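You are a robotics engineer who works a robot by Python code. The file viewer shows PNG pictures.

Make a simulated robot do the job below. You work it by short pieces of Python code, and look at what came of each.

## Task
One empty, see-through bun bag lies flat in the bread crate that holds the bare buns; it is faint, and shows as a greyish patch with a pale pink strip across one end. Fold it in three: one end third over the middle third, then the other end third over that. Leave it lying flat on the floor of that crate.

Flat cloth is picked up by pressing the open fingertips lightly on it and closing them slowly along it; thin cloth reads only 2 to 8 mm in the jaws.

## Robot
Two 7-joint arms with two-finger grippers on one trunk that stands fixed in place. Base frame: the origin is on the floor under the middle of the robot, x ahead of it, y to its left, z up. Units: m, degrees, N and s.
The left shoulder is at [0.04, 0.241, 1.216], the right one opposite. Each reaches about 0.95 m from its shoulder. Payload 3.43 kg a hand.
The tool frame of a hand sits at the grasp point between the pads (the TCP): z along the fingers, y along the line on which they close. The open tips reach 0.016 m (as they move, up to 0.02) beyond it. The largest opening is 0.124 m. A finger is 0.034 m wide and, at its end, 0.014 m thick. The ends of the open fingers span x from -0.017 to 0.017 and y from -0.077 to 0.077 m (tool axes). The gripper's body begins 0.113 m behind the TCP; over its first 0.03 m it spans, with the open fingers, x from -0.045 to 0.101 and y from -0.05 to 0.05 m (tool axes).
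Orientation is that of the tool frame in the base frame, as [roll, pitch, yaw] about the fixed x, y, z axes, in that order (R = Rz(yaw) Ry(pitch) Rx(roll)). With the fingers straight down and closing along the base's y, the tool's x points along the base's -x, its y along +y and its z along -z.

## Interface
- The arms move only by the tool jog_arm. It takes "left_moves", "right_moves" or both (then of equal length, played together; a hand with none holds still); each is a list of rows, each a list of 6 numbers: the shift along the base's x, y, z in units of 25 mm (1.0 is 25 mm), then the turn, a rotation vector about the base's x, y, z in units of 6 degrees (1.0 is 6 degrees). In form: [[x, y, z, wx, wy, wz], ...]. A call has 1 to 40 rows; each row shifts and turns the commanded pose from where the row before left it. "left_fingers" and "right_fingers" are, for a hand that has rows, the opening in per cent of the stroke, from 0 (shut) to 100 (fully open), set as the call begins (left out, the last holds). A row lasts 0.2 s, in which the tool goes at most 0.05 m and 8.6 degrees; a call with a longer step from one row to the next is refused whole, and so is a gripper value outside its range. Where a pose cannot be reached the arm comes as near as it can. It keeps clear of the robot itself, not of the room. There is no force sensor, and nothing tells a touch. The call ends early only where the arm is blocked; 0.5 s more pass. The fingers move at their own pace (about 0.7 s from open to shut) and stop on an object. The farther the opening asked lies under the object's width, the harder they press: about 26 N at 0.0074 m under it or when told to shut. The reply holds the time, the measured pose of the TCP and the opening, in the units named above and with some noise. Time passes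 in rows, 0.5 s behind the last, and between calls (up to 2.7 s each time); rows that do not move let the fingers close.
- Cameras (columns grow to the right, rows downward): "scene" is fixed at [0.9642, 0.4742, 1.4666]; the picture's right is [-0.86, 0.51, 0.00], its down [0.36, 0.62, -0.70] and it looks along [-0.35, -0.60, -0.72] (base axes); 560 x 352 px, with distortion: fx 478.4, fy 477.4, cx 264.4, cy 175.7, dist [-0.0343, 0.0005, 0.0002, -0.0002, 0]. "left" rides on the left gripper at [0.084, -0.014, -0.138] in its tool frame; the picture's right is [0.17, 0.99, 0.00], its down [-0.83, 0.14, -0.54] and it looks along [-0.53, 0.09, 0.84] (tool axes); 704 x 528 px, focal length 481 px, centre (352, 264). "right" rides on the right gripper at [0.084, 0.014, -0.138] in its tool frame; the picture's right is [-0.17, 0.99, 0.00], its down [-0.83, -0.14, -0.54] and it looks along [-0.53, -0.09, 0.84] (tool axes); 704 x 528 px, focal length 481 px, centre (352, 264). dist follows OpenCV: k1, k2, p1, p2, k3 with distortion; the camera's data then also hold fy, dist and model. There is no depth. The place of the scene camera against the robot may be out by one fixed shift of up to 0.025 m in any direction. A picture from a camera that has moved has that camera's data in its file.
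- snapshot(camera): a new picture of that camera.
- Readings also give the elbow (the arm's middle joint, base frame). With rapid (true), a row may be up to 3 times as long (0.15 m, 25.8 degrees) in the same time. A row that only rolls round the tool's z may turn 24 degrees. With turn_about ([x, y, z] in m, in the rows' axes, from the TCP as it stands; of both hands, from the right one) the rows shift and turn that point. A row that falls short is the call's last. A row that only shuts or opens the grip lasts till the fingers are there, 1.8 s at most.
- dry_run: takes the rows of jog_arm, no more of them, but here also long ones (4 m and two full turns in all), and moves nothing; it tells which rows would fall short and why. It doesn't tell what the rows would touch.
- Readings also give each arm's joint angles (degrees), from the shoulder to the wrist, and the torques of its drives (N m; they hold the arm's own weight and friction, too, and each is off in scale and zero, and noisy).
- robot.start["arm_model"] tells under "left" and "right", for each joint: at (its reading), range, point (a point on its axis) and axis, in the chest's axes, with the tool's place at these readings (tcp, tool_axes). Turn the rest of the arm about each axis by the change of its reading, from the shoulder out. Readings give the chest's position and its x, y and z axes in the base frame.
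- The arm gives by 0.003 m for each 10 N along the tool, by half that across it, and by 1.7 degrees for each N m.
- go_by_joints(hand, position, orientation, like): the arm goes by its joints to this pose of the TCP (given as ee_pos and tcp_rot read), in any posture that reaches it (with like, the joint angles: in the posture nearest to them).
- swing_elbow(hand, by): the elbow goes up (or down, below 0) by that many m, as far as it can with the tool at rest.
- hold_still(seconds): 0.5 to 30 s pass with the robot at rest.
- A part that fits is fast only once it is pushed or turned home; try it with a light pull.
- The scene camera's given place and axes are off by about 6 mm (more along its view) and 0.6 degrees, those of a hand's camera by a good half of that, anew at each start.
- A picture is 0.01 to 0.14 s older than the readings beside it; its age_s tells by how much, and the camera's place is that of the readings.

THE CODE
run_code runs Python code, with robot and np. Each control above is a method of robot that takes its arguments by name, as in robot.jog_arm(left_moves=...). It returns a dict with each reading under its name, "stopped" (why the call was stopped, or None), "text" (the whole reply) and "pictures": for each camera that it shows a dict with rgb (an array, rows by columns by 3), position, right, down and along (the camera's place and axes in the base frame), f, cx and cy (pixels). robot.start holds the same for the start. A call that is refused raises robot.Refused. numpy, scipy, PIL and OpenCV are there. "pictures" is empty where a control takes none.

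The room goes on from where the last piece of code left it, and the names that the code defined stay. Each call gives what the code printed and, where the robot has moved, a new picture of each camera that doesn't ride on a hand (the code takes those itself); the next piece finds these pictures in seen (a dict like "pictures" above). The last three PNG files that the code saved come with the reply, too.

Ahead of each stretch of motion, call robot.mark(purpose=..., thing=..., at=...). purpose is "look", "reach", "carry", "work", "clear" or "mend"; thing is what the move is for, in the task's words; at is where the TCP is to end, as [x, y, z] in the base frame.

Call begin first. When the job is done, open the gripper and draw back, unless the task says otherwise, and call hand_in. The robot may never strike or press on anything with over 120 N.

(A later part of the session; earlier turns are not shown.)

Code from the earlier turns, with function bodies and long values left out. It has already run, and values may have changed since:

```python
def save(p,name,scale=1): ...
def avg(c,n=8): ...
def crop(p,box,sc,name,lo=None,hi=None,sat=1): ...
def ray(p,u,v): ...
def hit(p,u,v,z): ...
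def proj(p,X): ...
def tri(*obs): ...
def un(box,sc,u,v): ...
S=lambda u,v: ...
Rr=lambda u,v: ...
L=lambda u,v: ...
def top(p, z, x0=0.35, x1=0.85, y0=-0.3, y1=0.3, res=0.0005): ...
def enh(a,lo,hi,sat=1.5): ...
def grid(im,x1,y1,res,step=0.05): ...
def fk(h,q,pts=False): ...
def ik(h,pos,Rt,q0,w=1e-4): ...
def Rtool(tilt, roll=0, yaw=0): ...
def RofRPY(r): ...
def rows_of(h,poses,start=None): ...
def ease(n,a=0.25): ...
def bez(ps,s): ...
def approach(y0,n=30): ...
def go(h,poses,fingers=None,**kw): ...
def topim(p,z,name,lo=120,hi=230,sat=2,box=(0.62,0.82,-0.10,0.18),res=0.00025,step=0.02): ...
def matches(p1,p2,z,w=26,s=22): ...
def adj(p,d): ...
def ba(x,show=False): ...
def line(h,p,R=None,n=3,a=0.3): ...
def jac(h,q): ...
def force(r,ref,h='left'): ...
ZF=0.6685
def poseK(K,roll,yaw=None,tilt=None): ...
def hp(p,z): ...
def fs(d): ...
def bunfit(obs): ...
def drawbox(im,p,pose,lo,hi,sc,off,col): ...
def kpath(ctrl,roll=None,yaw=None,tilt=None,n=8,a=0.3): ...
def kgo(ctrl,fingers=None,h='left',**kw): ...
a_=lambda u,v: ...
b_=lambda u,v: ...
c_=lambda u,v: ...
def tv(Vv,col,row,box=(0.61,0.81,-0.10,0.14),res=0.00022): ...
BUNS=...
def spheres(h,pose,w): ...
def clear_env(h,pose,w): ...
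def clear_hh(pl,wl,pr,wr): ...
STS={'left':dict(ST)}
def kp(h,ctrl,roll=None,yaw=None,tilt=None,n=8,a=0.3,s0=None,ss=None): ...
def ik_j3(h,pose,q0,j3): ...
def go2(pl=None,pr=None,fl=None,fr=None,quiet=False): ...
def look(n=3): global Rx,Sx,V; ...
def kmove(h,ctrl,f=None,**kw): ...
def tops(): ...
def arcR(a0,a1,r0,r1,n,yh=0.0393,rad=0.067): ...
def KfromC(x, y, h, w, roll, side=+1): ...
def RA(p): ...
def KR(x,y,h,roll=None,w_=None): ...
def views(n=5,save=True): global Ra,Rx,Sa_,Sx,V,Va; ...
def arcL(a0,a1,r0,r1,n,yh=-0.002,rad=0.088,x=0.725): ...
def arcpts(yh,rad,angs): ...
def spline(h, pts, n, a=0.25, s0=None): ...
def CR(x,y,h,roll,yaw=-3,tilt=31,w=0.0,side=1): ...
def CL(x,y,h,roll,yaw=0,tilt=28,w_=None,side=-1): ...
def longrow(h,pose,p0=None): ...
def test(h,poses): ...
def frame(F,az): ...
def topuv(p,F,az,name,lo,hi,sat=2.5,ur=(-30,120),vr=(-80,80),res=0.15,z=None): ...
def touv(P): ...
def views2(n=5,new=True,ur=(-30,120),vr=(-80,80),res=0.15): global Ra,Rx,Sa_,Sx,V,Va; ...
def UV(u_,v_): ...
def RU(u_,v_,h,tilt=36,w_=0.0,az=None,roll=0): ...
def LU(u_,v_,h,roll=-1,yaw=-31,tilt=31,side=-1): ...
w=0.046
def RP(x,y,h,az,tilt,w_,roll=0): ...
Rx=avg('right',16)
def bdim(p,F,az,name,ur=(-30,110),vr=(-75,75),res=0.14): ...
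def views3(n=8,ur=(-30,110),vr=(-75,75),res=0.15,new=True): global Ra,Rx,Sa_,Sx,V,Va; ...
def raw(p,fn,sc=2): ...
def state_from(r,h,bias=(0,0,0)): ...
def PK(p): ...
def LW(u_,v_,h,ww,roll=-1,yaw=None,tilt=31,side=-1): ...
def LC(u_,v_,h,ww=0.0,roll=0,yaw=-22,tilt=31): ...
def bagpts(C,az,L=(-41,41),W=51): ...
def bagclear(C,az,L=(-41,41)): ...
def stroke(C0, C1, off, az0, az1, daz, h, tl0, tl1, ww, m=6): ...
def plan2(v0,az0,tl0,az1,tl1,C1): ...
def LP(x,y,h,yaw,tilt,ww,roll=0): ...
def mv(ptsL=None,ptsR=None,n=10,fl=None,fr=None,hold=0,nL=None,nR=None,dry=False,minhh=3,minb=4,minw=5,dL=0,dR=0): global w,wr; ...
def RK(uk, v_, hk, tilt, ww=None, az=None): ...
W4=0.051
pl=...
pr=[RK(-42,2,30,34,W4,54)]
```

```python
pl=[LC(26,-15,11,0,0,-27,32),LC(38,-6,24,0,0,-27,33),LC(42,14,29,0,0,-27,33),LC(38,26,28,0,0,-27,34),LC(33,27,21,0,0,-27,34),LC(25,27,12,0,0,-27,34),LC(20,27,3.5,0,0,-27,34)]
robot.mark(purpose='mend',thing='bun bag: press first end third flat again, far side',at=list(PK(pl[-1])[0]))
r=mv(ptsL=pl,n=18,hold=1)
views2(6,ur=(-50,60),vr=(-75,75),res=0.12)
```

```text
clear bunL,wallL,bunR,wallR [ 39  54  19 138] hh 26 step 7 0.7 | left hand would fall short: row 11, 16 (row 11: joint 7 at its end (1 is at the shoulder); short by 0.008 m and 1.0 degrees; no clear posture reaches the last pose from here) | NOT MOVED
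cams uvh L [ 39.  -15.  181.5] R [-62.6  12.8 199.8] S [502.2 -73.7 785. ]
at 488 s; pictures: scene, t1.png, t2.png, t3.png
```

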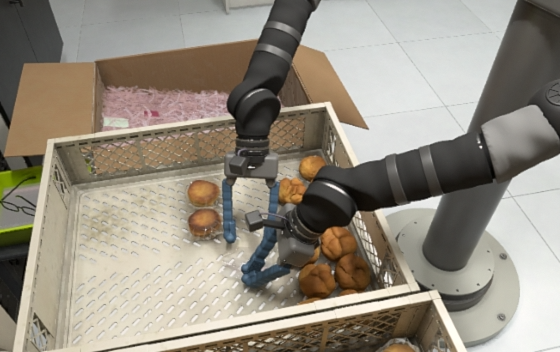

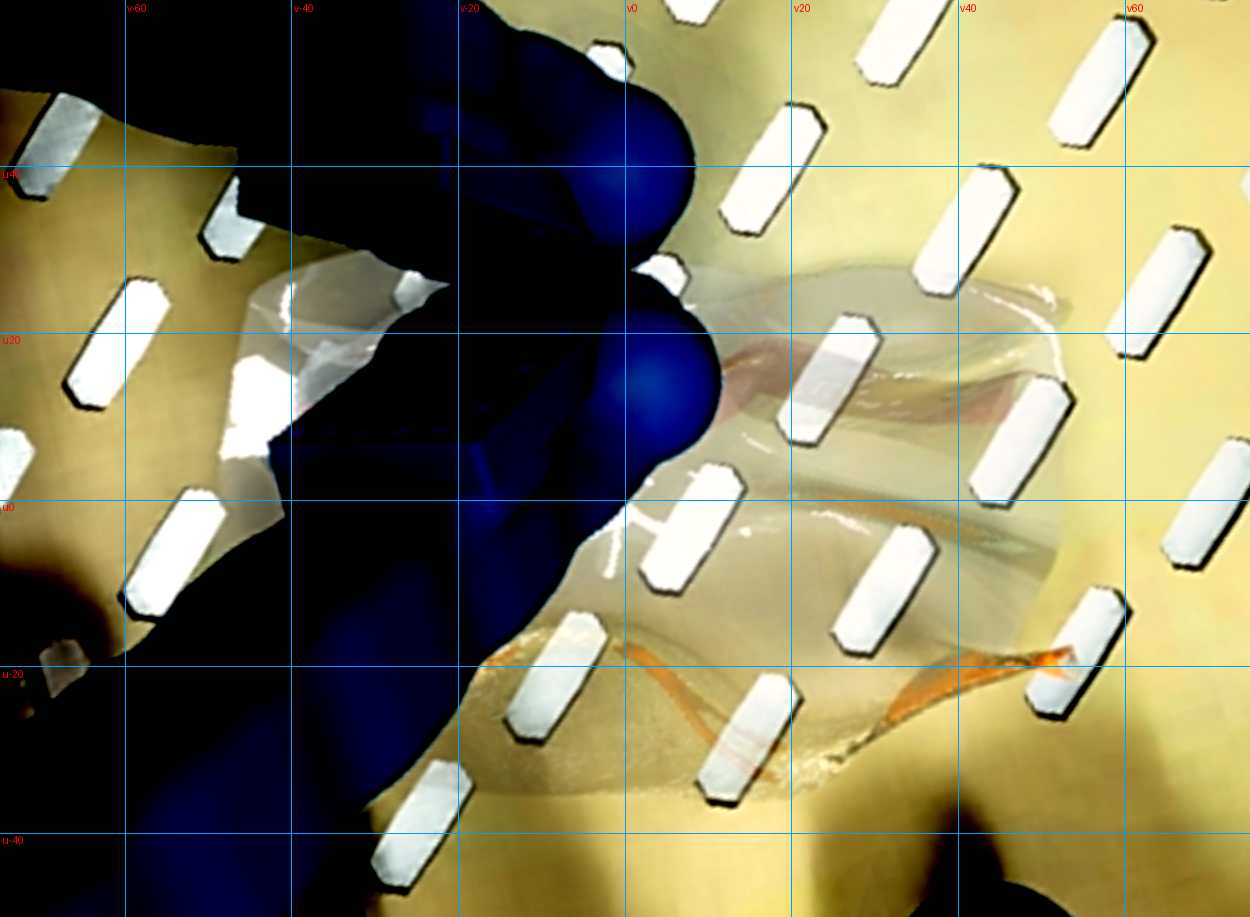

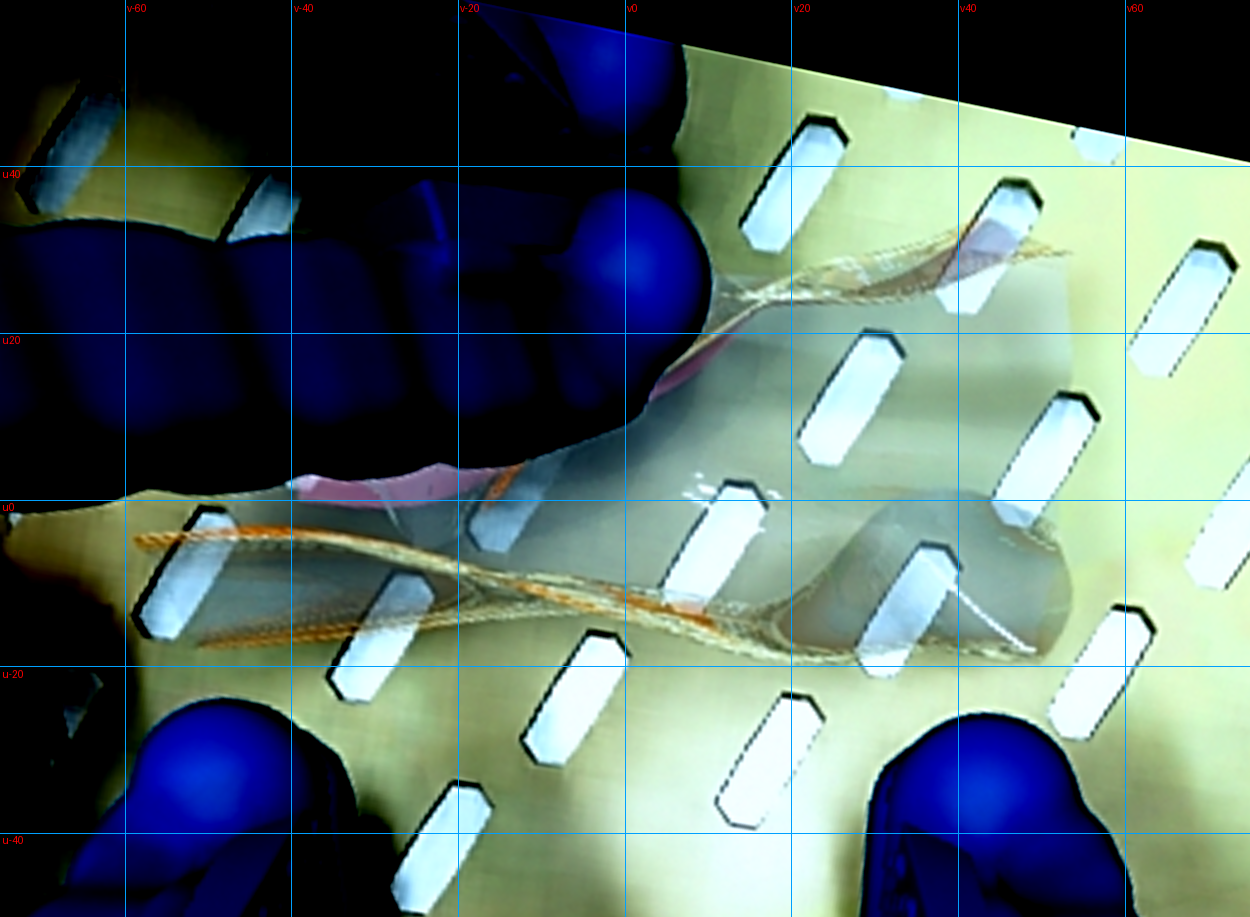

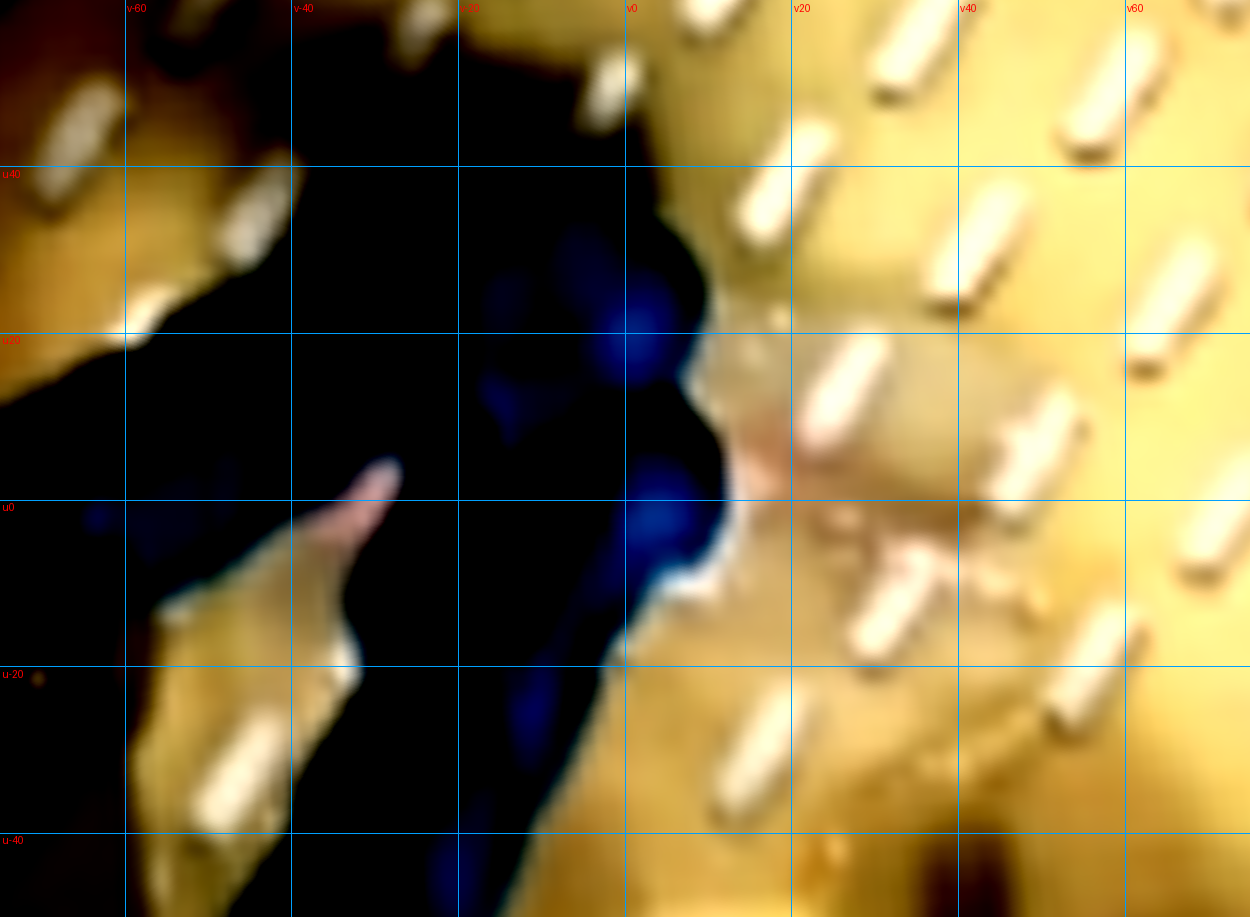

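```python
def farpath(yaw,tl,v=27):
    return [LC(26,-15,11,0,0,-27,32),LC(38,-6,24,0,0,(yaw-27)/2,(tl+32)/2),LC(42,14,29,0,0,yaw,tl),LC(38,v-1,28,0,0,yaw,tl),LC(33,v,21,0,0,yaw,tl),LC(25,v,12,0,0,yaw,tl),LC(20,v,3.5,0,0,yaw,tl)]
for yaw,tl,v in [(-27,38,27),(-24,37,27),(-22,36,27),(-27,40,27),(-24,36,24)]:
    print(yaw,tl,v); mv(ptsL=farpath(yaw,tl,v),n=18,dry=True)
```

```text
-27 38 27
clear bunL,wallL,bunR,wallR [ 39  53  19 138] hh 26 step 8 1.3 | every row is in reach | OK
-24 37 27
clear bunL,wallL,bunR,wallR [ 39  56  19 138] hh 26 step 8 1.2 | every row is in reach | OK
-22 36 27
clear bunL,wallL,bunR,wallR [ 39  58  19 138] hh 26 step 8 1.3 | every row is in reach | OK
-27 40 27
clear bunL,wallL,bunR,wallR [ 39  52  19 138] hh 25 step 8 1.7 | every row is in reach | OK
-24 36 24
clear bunL,wallL,bunR,wallR [ 39  56  19 138] hh 26 step 7 1.0 | every row is in reach | OK
at 488 s; pictures: scene
```

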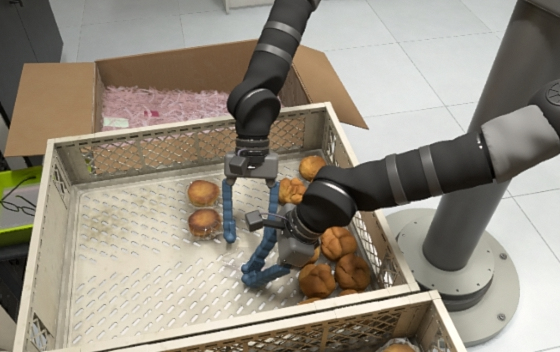

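```python
pl=farpath(-27,38,27)
robot.mark(purpose='mend',thing='bun bag: press first end third flat again, far side',at=list(PK(pl[-1])[0]))
r=mv(ptsL=pl,n=18,hold=1)
views2(6,ur=(-50,60),vr=(-75,75),res=0.12)
```

```text
clear bunL,wallL,bunR,wallR [ 39  53  19 138] hh 26 step 8 1.3 | every row is in reach | OK
t 492.0 stopped None
  left K [0.7705 0.0284 0.6728] err [-1.   0.7  1.6] rot [ 0.1 -0.5  0.1] open 0.0 q [61, -1, -93, 23, 86, -28, -172] F [-7.1  2.1  6.1]
  right K [ 0.7074 -0.0221  0.6905] err [-0.3  0.1  0.1] rot [-0.2 -0.1  1. ] open 0.0512 q [69, 10, -108, 43, -76, 34, -44] F [ 1.   3.4 -3.3]
cams uvh L [ 29.4   5.9 179.2] R [-62.6  13.1 199.6] S [502.2 -73.7 785. ]
at 492 s; pictures: scene, t1.png, t2.png, t3.png
```

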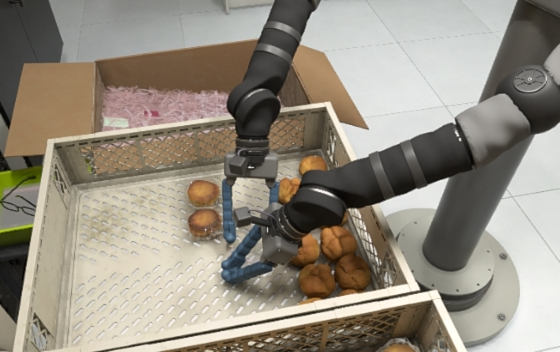

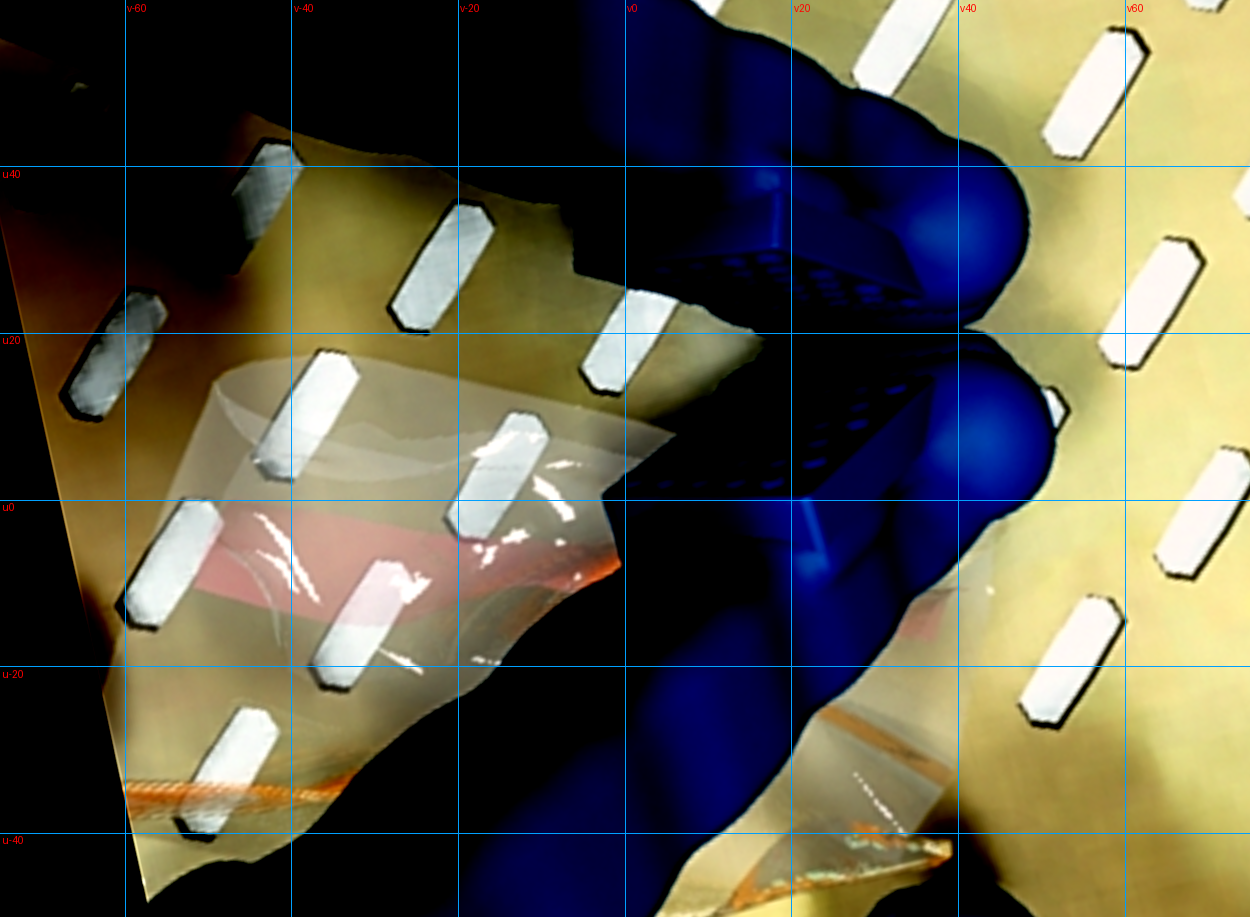

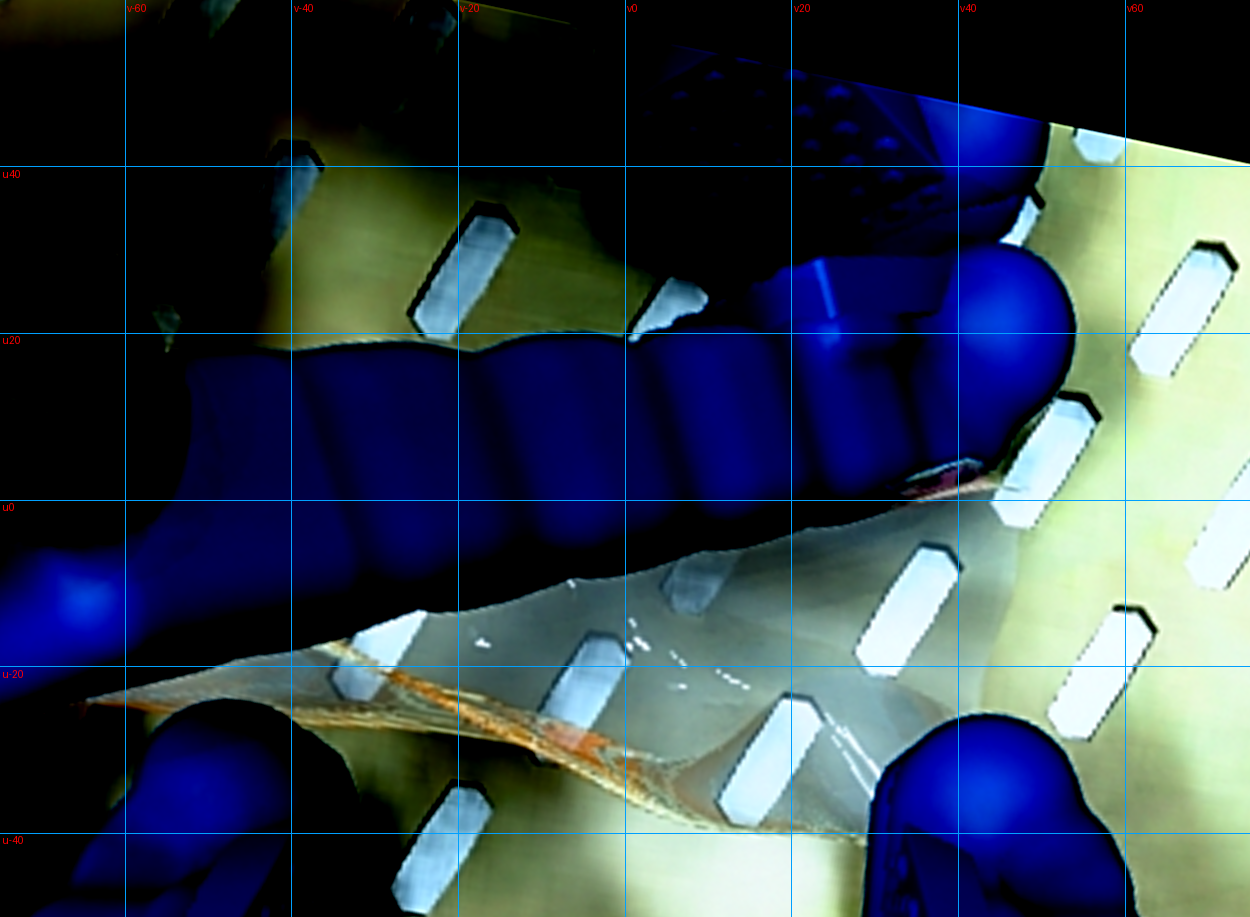

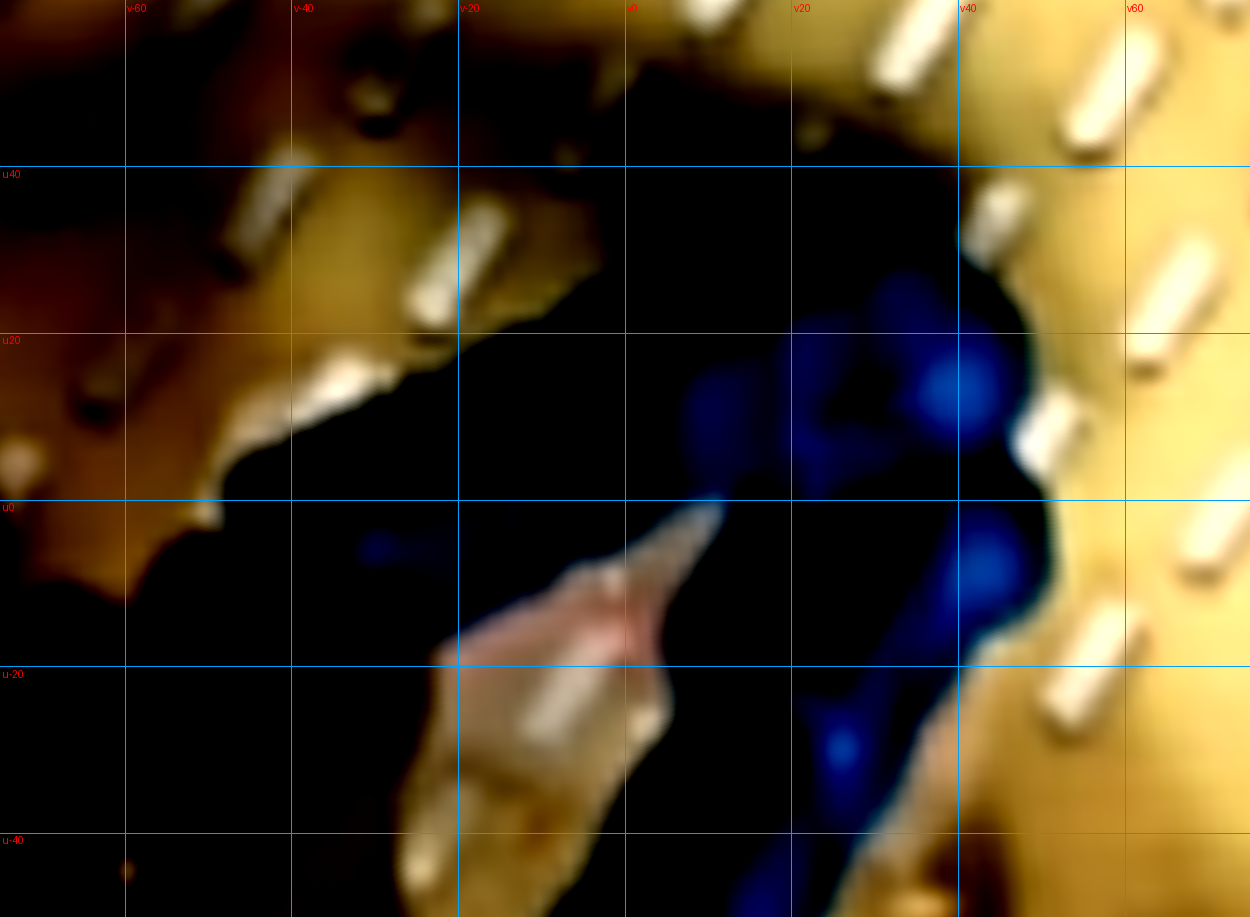

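```python
pl=[LC(23,27,12,0,0,-27,38),LC(31,20,27,0,0,-29,38),LC(33,14,30,0,0,-30,38)]
robot.mark(purpose='mend',thing='bun bag: first end third, far side',at=list(PK(pl[-1])[0]))
r=mv(ptsL=pl,n=7,hold=1)
views2(6,ur=(-70,40),vr=(-85,65),res=0.12); raw(Rx,'t3.png',2)
```

```text
clear bunL,wallL,bunR,wallR [ 52  59  19 138] hh 29 step 7 0.9 | every row is in reach | OK
t 493.8 stopped None
  left K [0.7679 0.0475 0.6984] err [-0.1  1.7  0.7] rot [ 0.2 -0.2  0.3] open 0.0 q [65, 7, -98, 37, 86, -30, -166] F [-8.3  1.   3.7]
  right K [ 0.7074 -0.0221  0.6905] err [-0.3  0.1  0.1] rot [-0.2 -0.1  1. ] open 0.0512 q [69, 10, -108, 43, -76, 34, -44] F [ 0.3  2.9 -2.7]
cams uvh L [ 45.5  -4.2 203.9] R [-62.7  13.1 199.6] S [502.2 -73.7 785. ]
at 494 s; pictures: scene, t1.png, t2.png, t3.png
```

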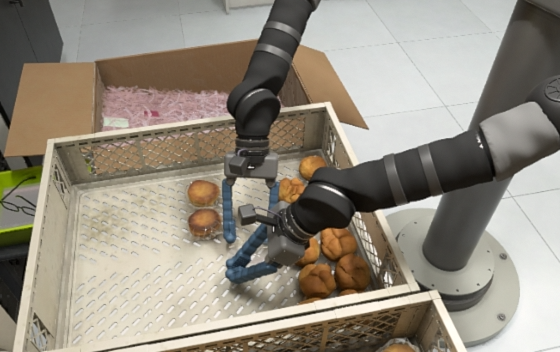

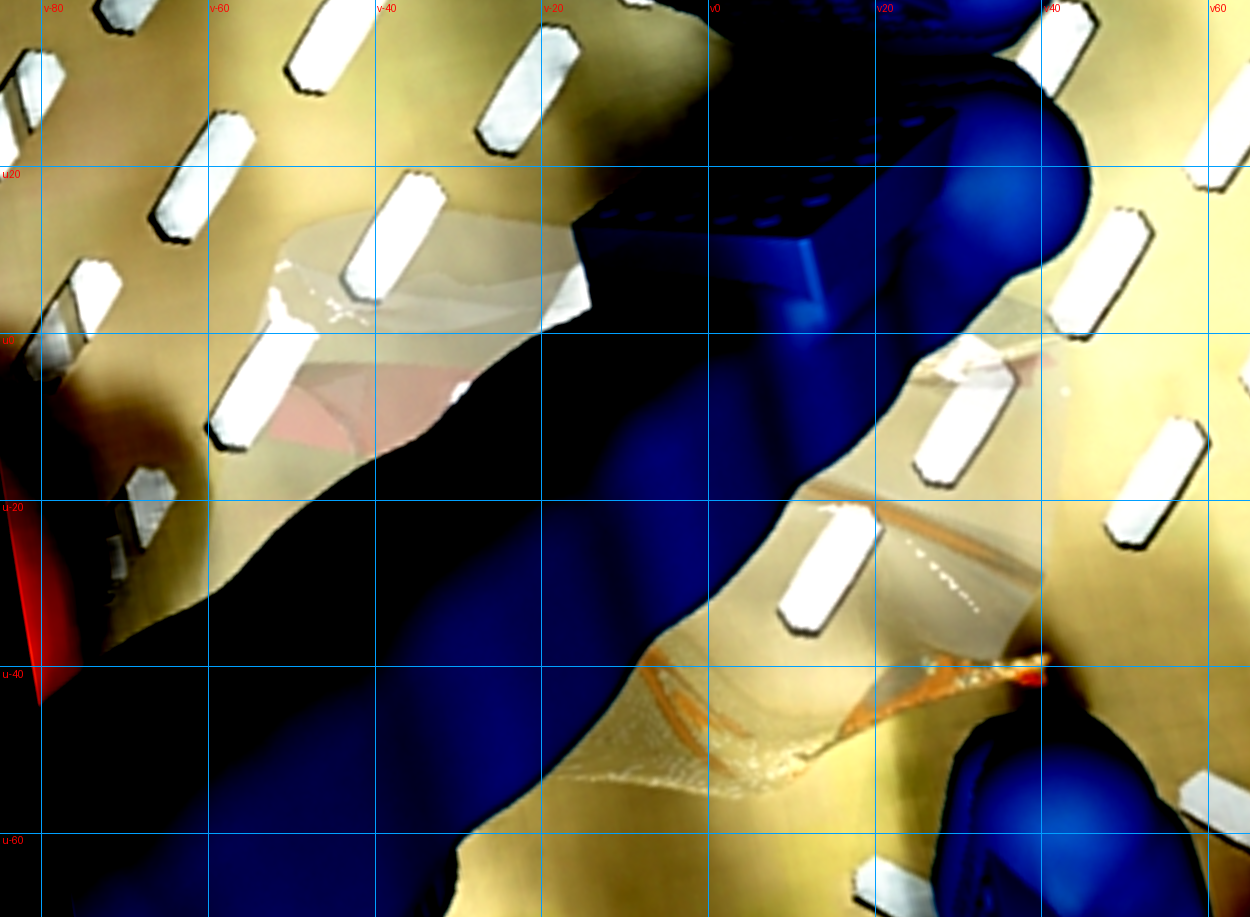

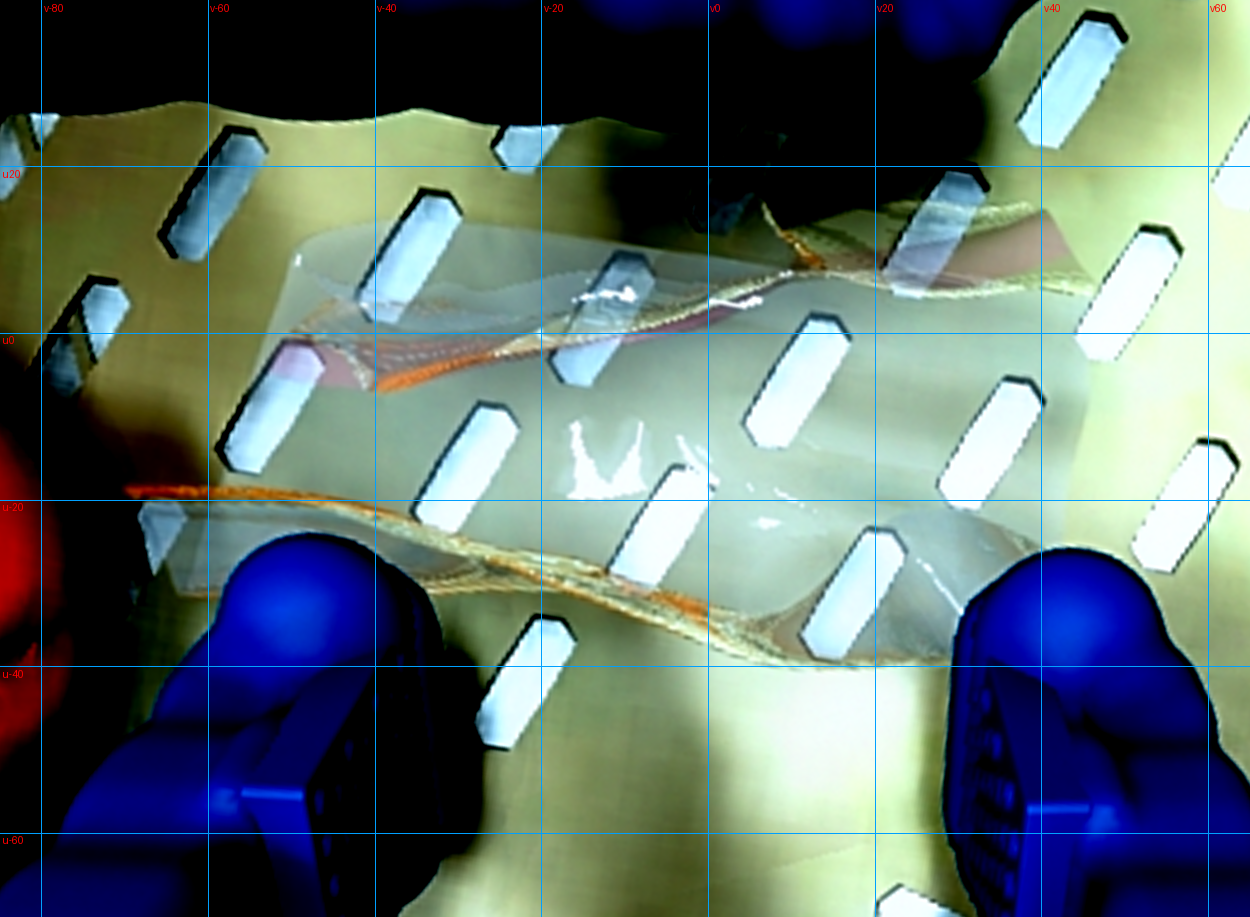

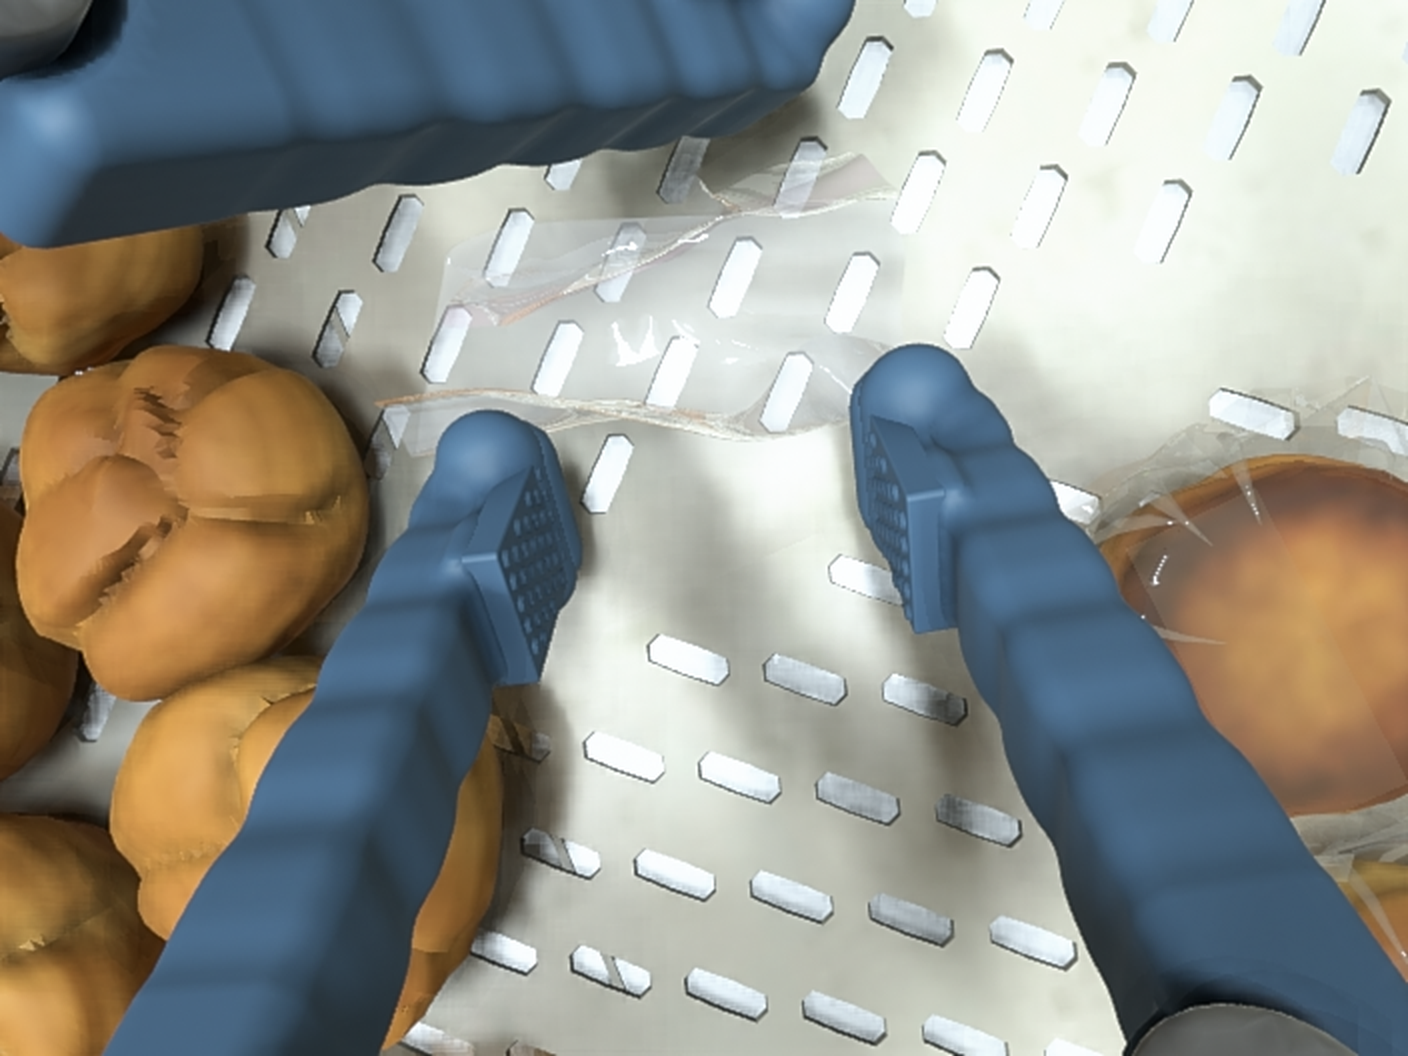

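```python
FF=tuple(UV(-14,-7)); AZ=49
views2(new=False,ur=(-55,50),vr=(-75,75),res=0.12)
print(FF)
for bx,by,br in BUNS: print(touv((bx,by,ZF)),br)
```

```text
cams uvh L [ 59.4  -4.4 203.9] R [-45.9  25.9 199.6] S [ 504.2 -129.1  785. ]
(np.float64(0.7242012017184065), np.float64(0.01851278497528935))
[  29.2 -130.3    0. ] 0.034
[-98.4 -69.7   0. ] 0.036
[ 105. -130.    0.] 0.035
[-33.1 -92.1   0. ] 0.034
[-63.4 109.2   0. ] 0.036
[-142.4  134.2    0. ] 0.038
[-178.  -47.    0.] 0.034
[  -2.9 -188.5    0. ] 0.035
[ -69.9 -143.6    0. ] 0.035
[  78.4 -186.4    0. ] 0.035
[-134.8 -126.9    0. ] 0.035
at 494 s; pictures: t1.png, t2.png, t3.png
```

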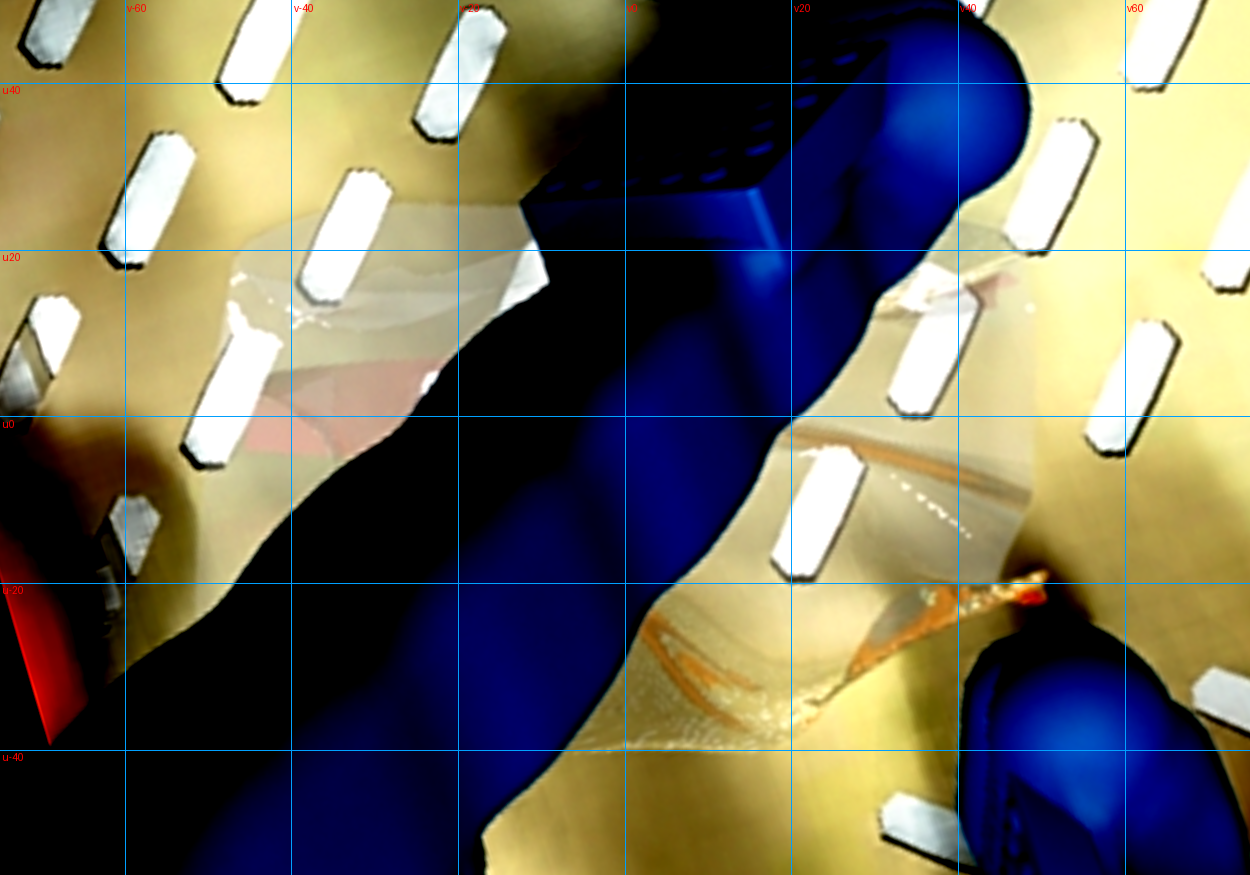

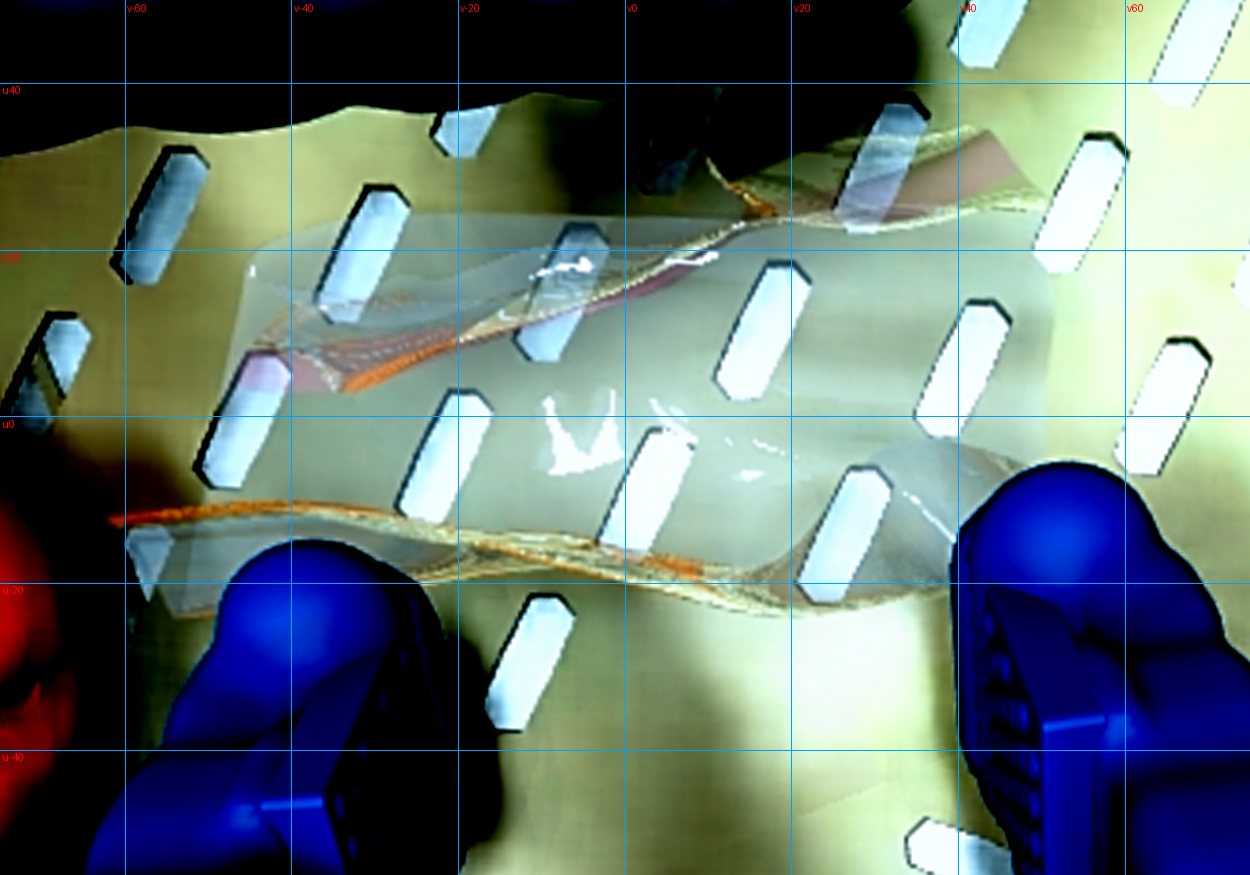

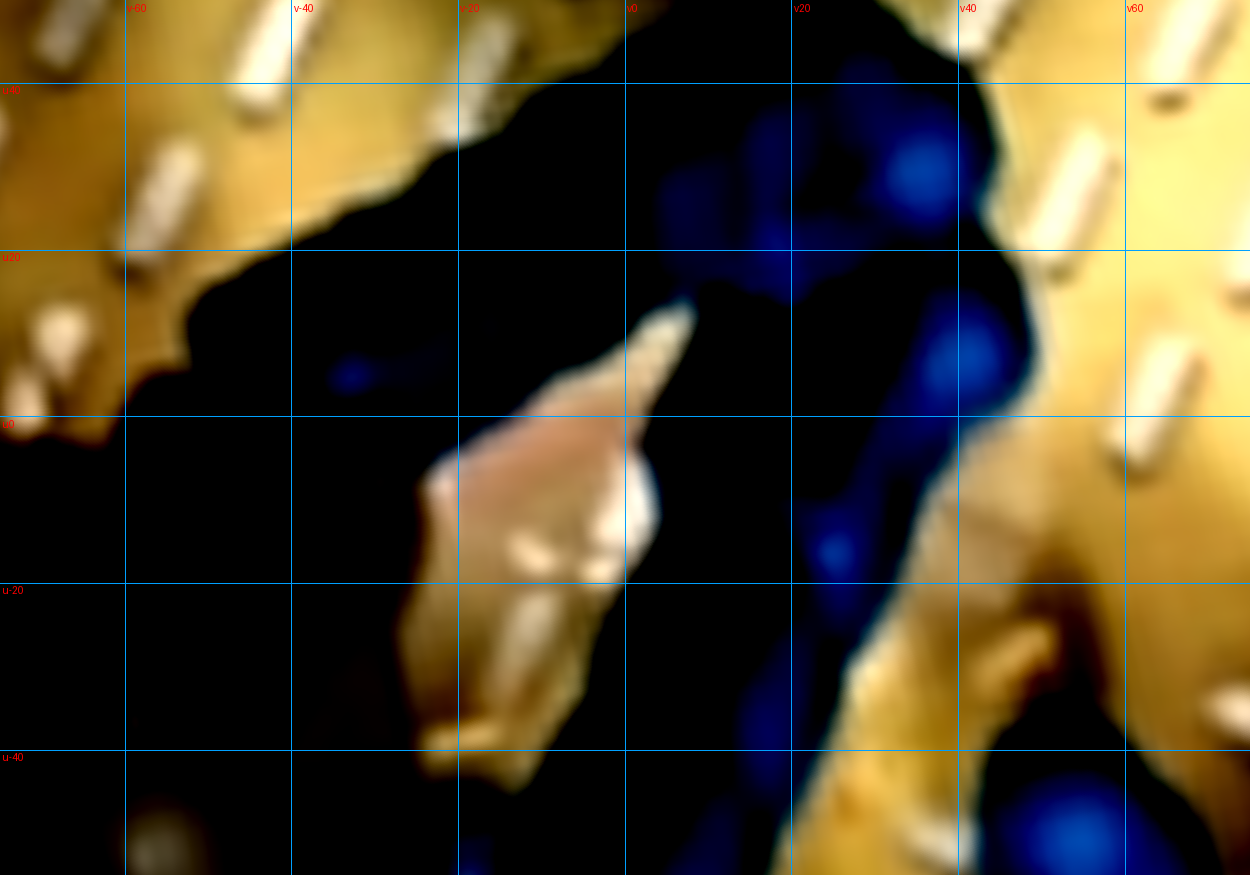

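```python
print('R now',touv(STS['right']['K']),'L now',touv(STS['left']['K']))
W5=0.022
p1=[RK(-38,9,27,33,W4,52)]
p2=[RK(-40,-3,21,31,W5,49),RK(-31,-6,18.5,31,W5,49)]
robot.mark(purpose='mend',thing='bun bag: backstop behind second end third',at=list(PK(p2[-1])[0]))
r=mv(ptsR=p1,n=4)
WL=0.006
def sweep(v,yaw=-31,tl=38,ro=8,du=0):
    return [LC(45.5+du,v,29,WL,ro,yaw,tl),LC(31.5+du,v,26.5,WL,ro,yaw,tl),LC(21.5+du,v,21.5,WL,ro,yaw,tl),LC(13+du,v,13.5,WL,ro,yaw,tl),LC(8+du,v,5,WL,ro,yaw,tl)]
if r is not None:
    r=mv(ptsR=p2,n=7,fr=W5*1000/1.24)
for yaw,tl,ro in [(-31,38,8),(-33,38,8),(-31,36,8),(-33,36,5)]:
    print(yaw,tl,ro); mv(ptsL=sweep(10,yaw,tl,ro),n=14,fl=WL*1000/1.24,dry=True)
views2(6,ur=(-55,50),vr=(-75,75),res=0.12)
```

```text
R now [-41.5  14.2  21.9] L now [49.2 15.1 29.2]
clear bunL,wallL,bunR,wallR [ 71  59  15 127] hh 49 step 4 0.7 | every row is in reach | OK
t 494.8 stopped None
  left K [0.7676 0.0471 0.6982] err [-0.4  1.3  0.5] rot [ 0.2 -0.2  0.1] open 0.0 q [65, 7, -98, 37, 86, -30, -166] F [-8.6  1.6  4.9]
  right K [ 0.6975 -0.0258  0.6886] err [1.3 1.7 0.9] rot [0.  0.  1.3] open 0.0512 q [71, 12, -114, 48, -77, 30, -35] F [-0.1  3.8 -3. ]
clear bunL,wallL,bunR,wallR [ 71  59  12 111] hh 40 step 5 1.4 | every row is in reach | OK
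t 496.6 stopped None
  left K [0.7677 0.0471 0.6983] err [-0.3  1.3  0.6] rot [ 0.2 -0.2  0.1] open 0.0 q [65, 7, -98, 37, 86, -30, -166] F [-10.    1.9   6. ]
  right K [ 0.69   -0.0115  0.6778] err [ 0.8  1.1 -0.6] rot [0.1 0.3 1.4] open 0.0221 q [72, 9, -118, 48, -80, 29, -24] F [-3.9  1.1  2.3]
-31 38 8
clear bunL,wallL,bunR,wallR [ 42  43  15 111] hh 8 step 6 3.5 | left hand would fall short: row 3 (row 3: joint 7 at its end (1 is at the shoulder); short by 0.002 m and 3.0 degrees; another posture of the arm reaches the last pose) | NOT MOVED
-33 38 8
clear bunL,wallL,bunR,wallR [ 41  41  15 111] hh 8 step 6 3.7 | left hand would fall short: row 3 (row 3: joint 7 at its end (1 is at the shoulder); short by 0.001 m and 3.0 degrees; another posture of the arm reaches the last pose) | NOT MOVED
-31 36 8
clear bunL,wallL,bunR,wallR [ 44  44  15 111] hh 8 step 6 3.6 | left hand would fall short: row 3 (row 3: joint 7 at its end (1 is at the shoulder); short by 0.001 m and 3.0 degrees; another posture of the arm reaches the last pose) | NOT MOVED
-33 36 5
clear bunL,wallL,bunR,wallR [ 43  47  15 111] hh 8 step 6 2.7 | every row is in reach | OK
cams uvh L [ 59.1  -4.3 203.8] R [-42.7   6.8 188.8] S [ 504.2 -129.1  785. ]
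at 497 s; pictures: scene, t1.png, t2.png, t3.png
```

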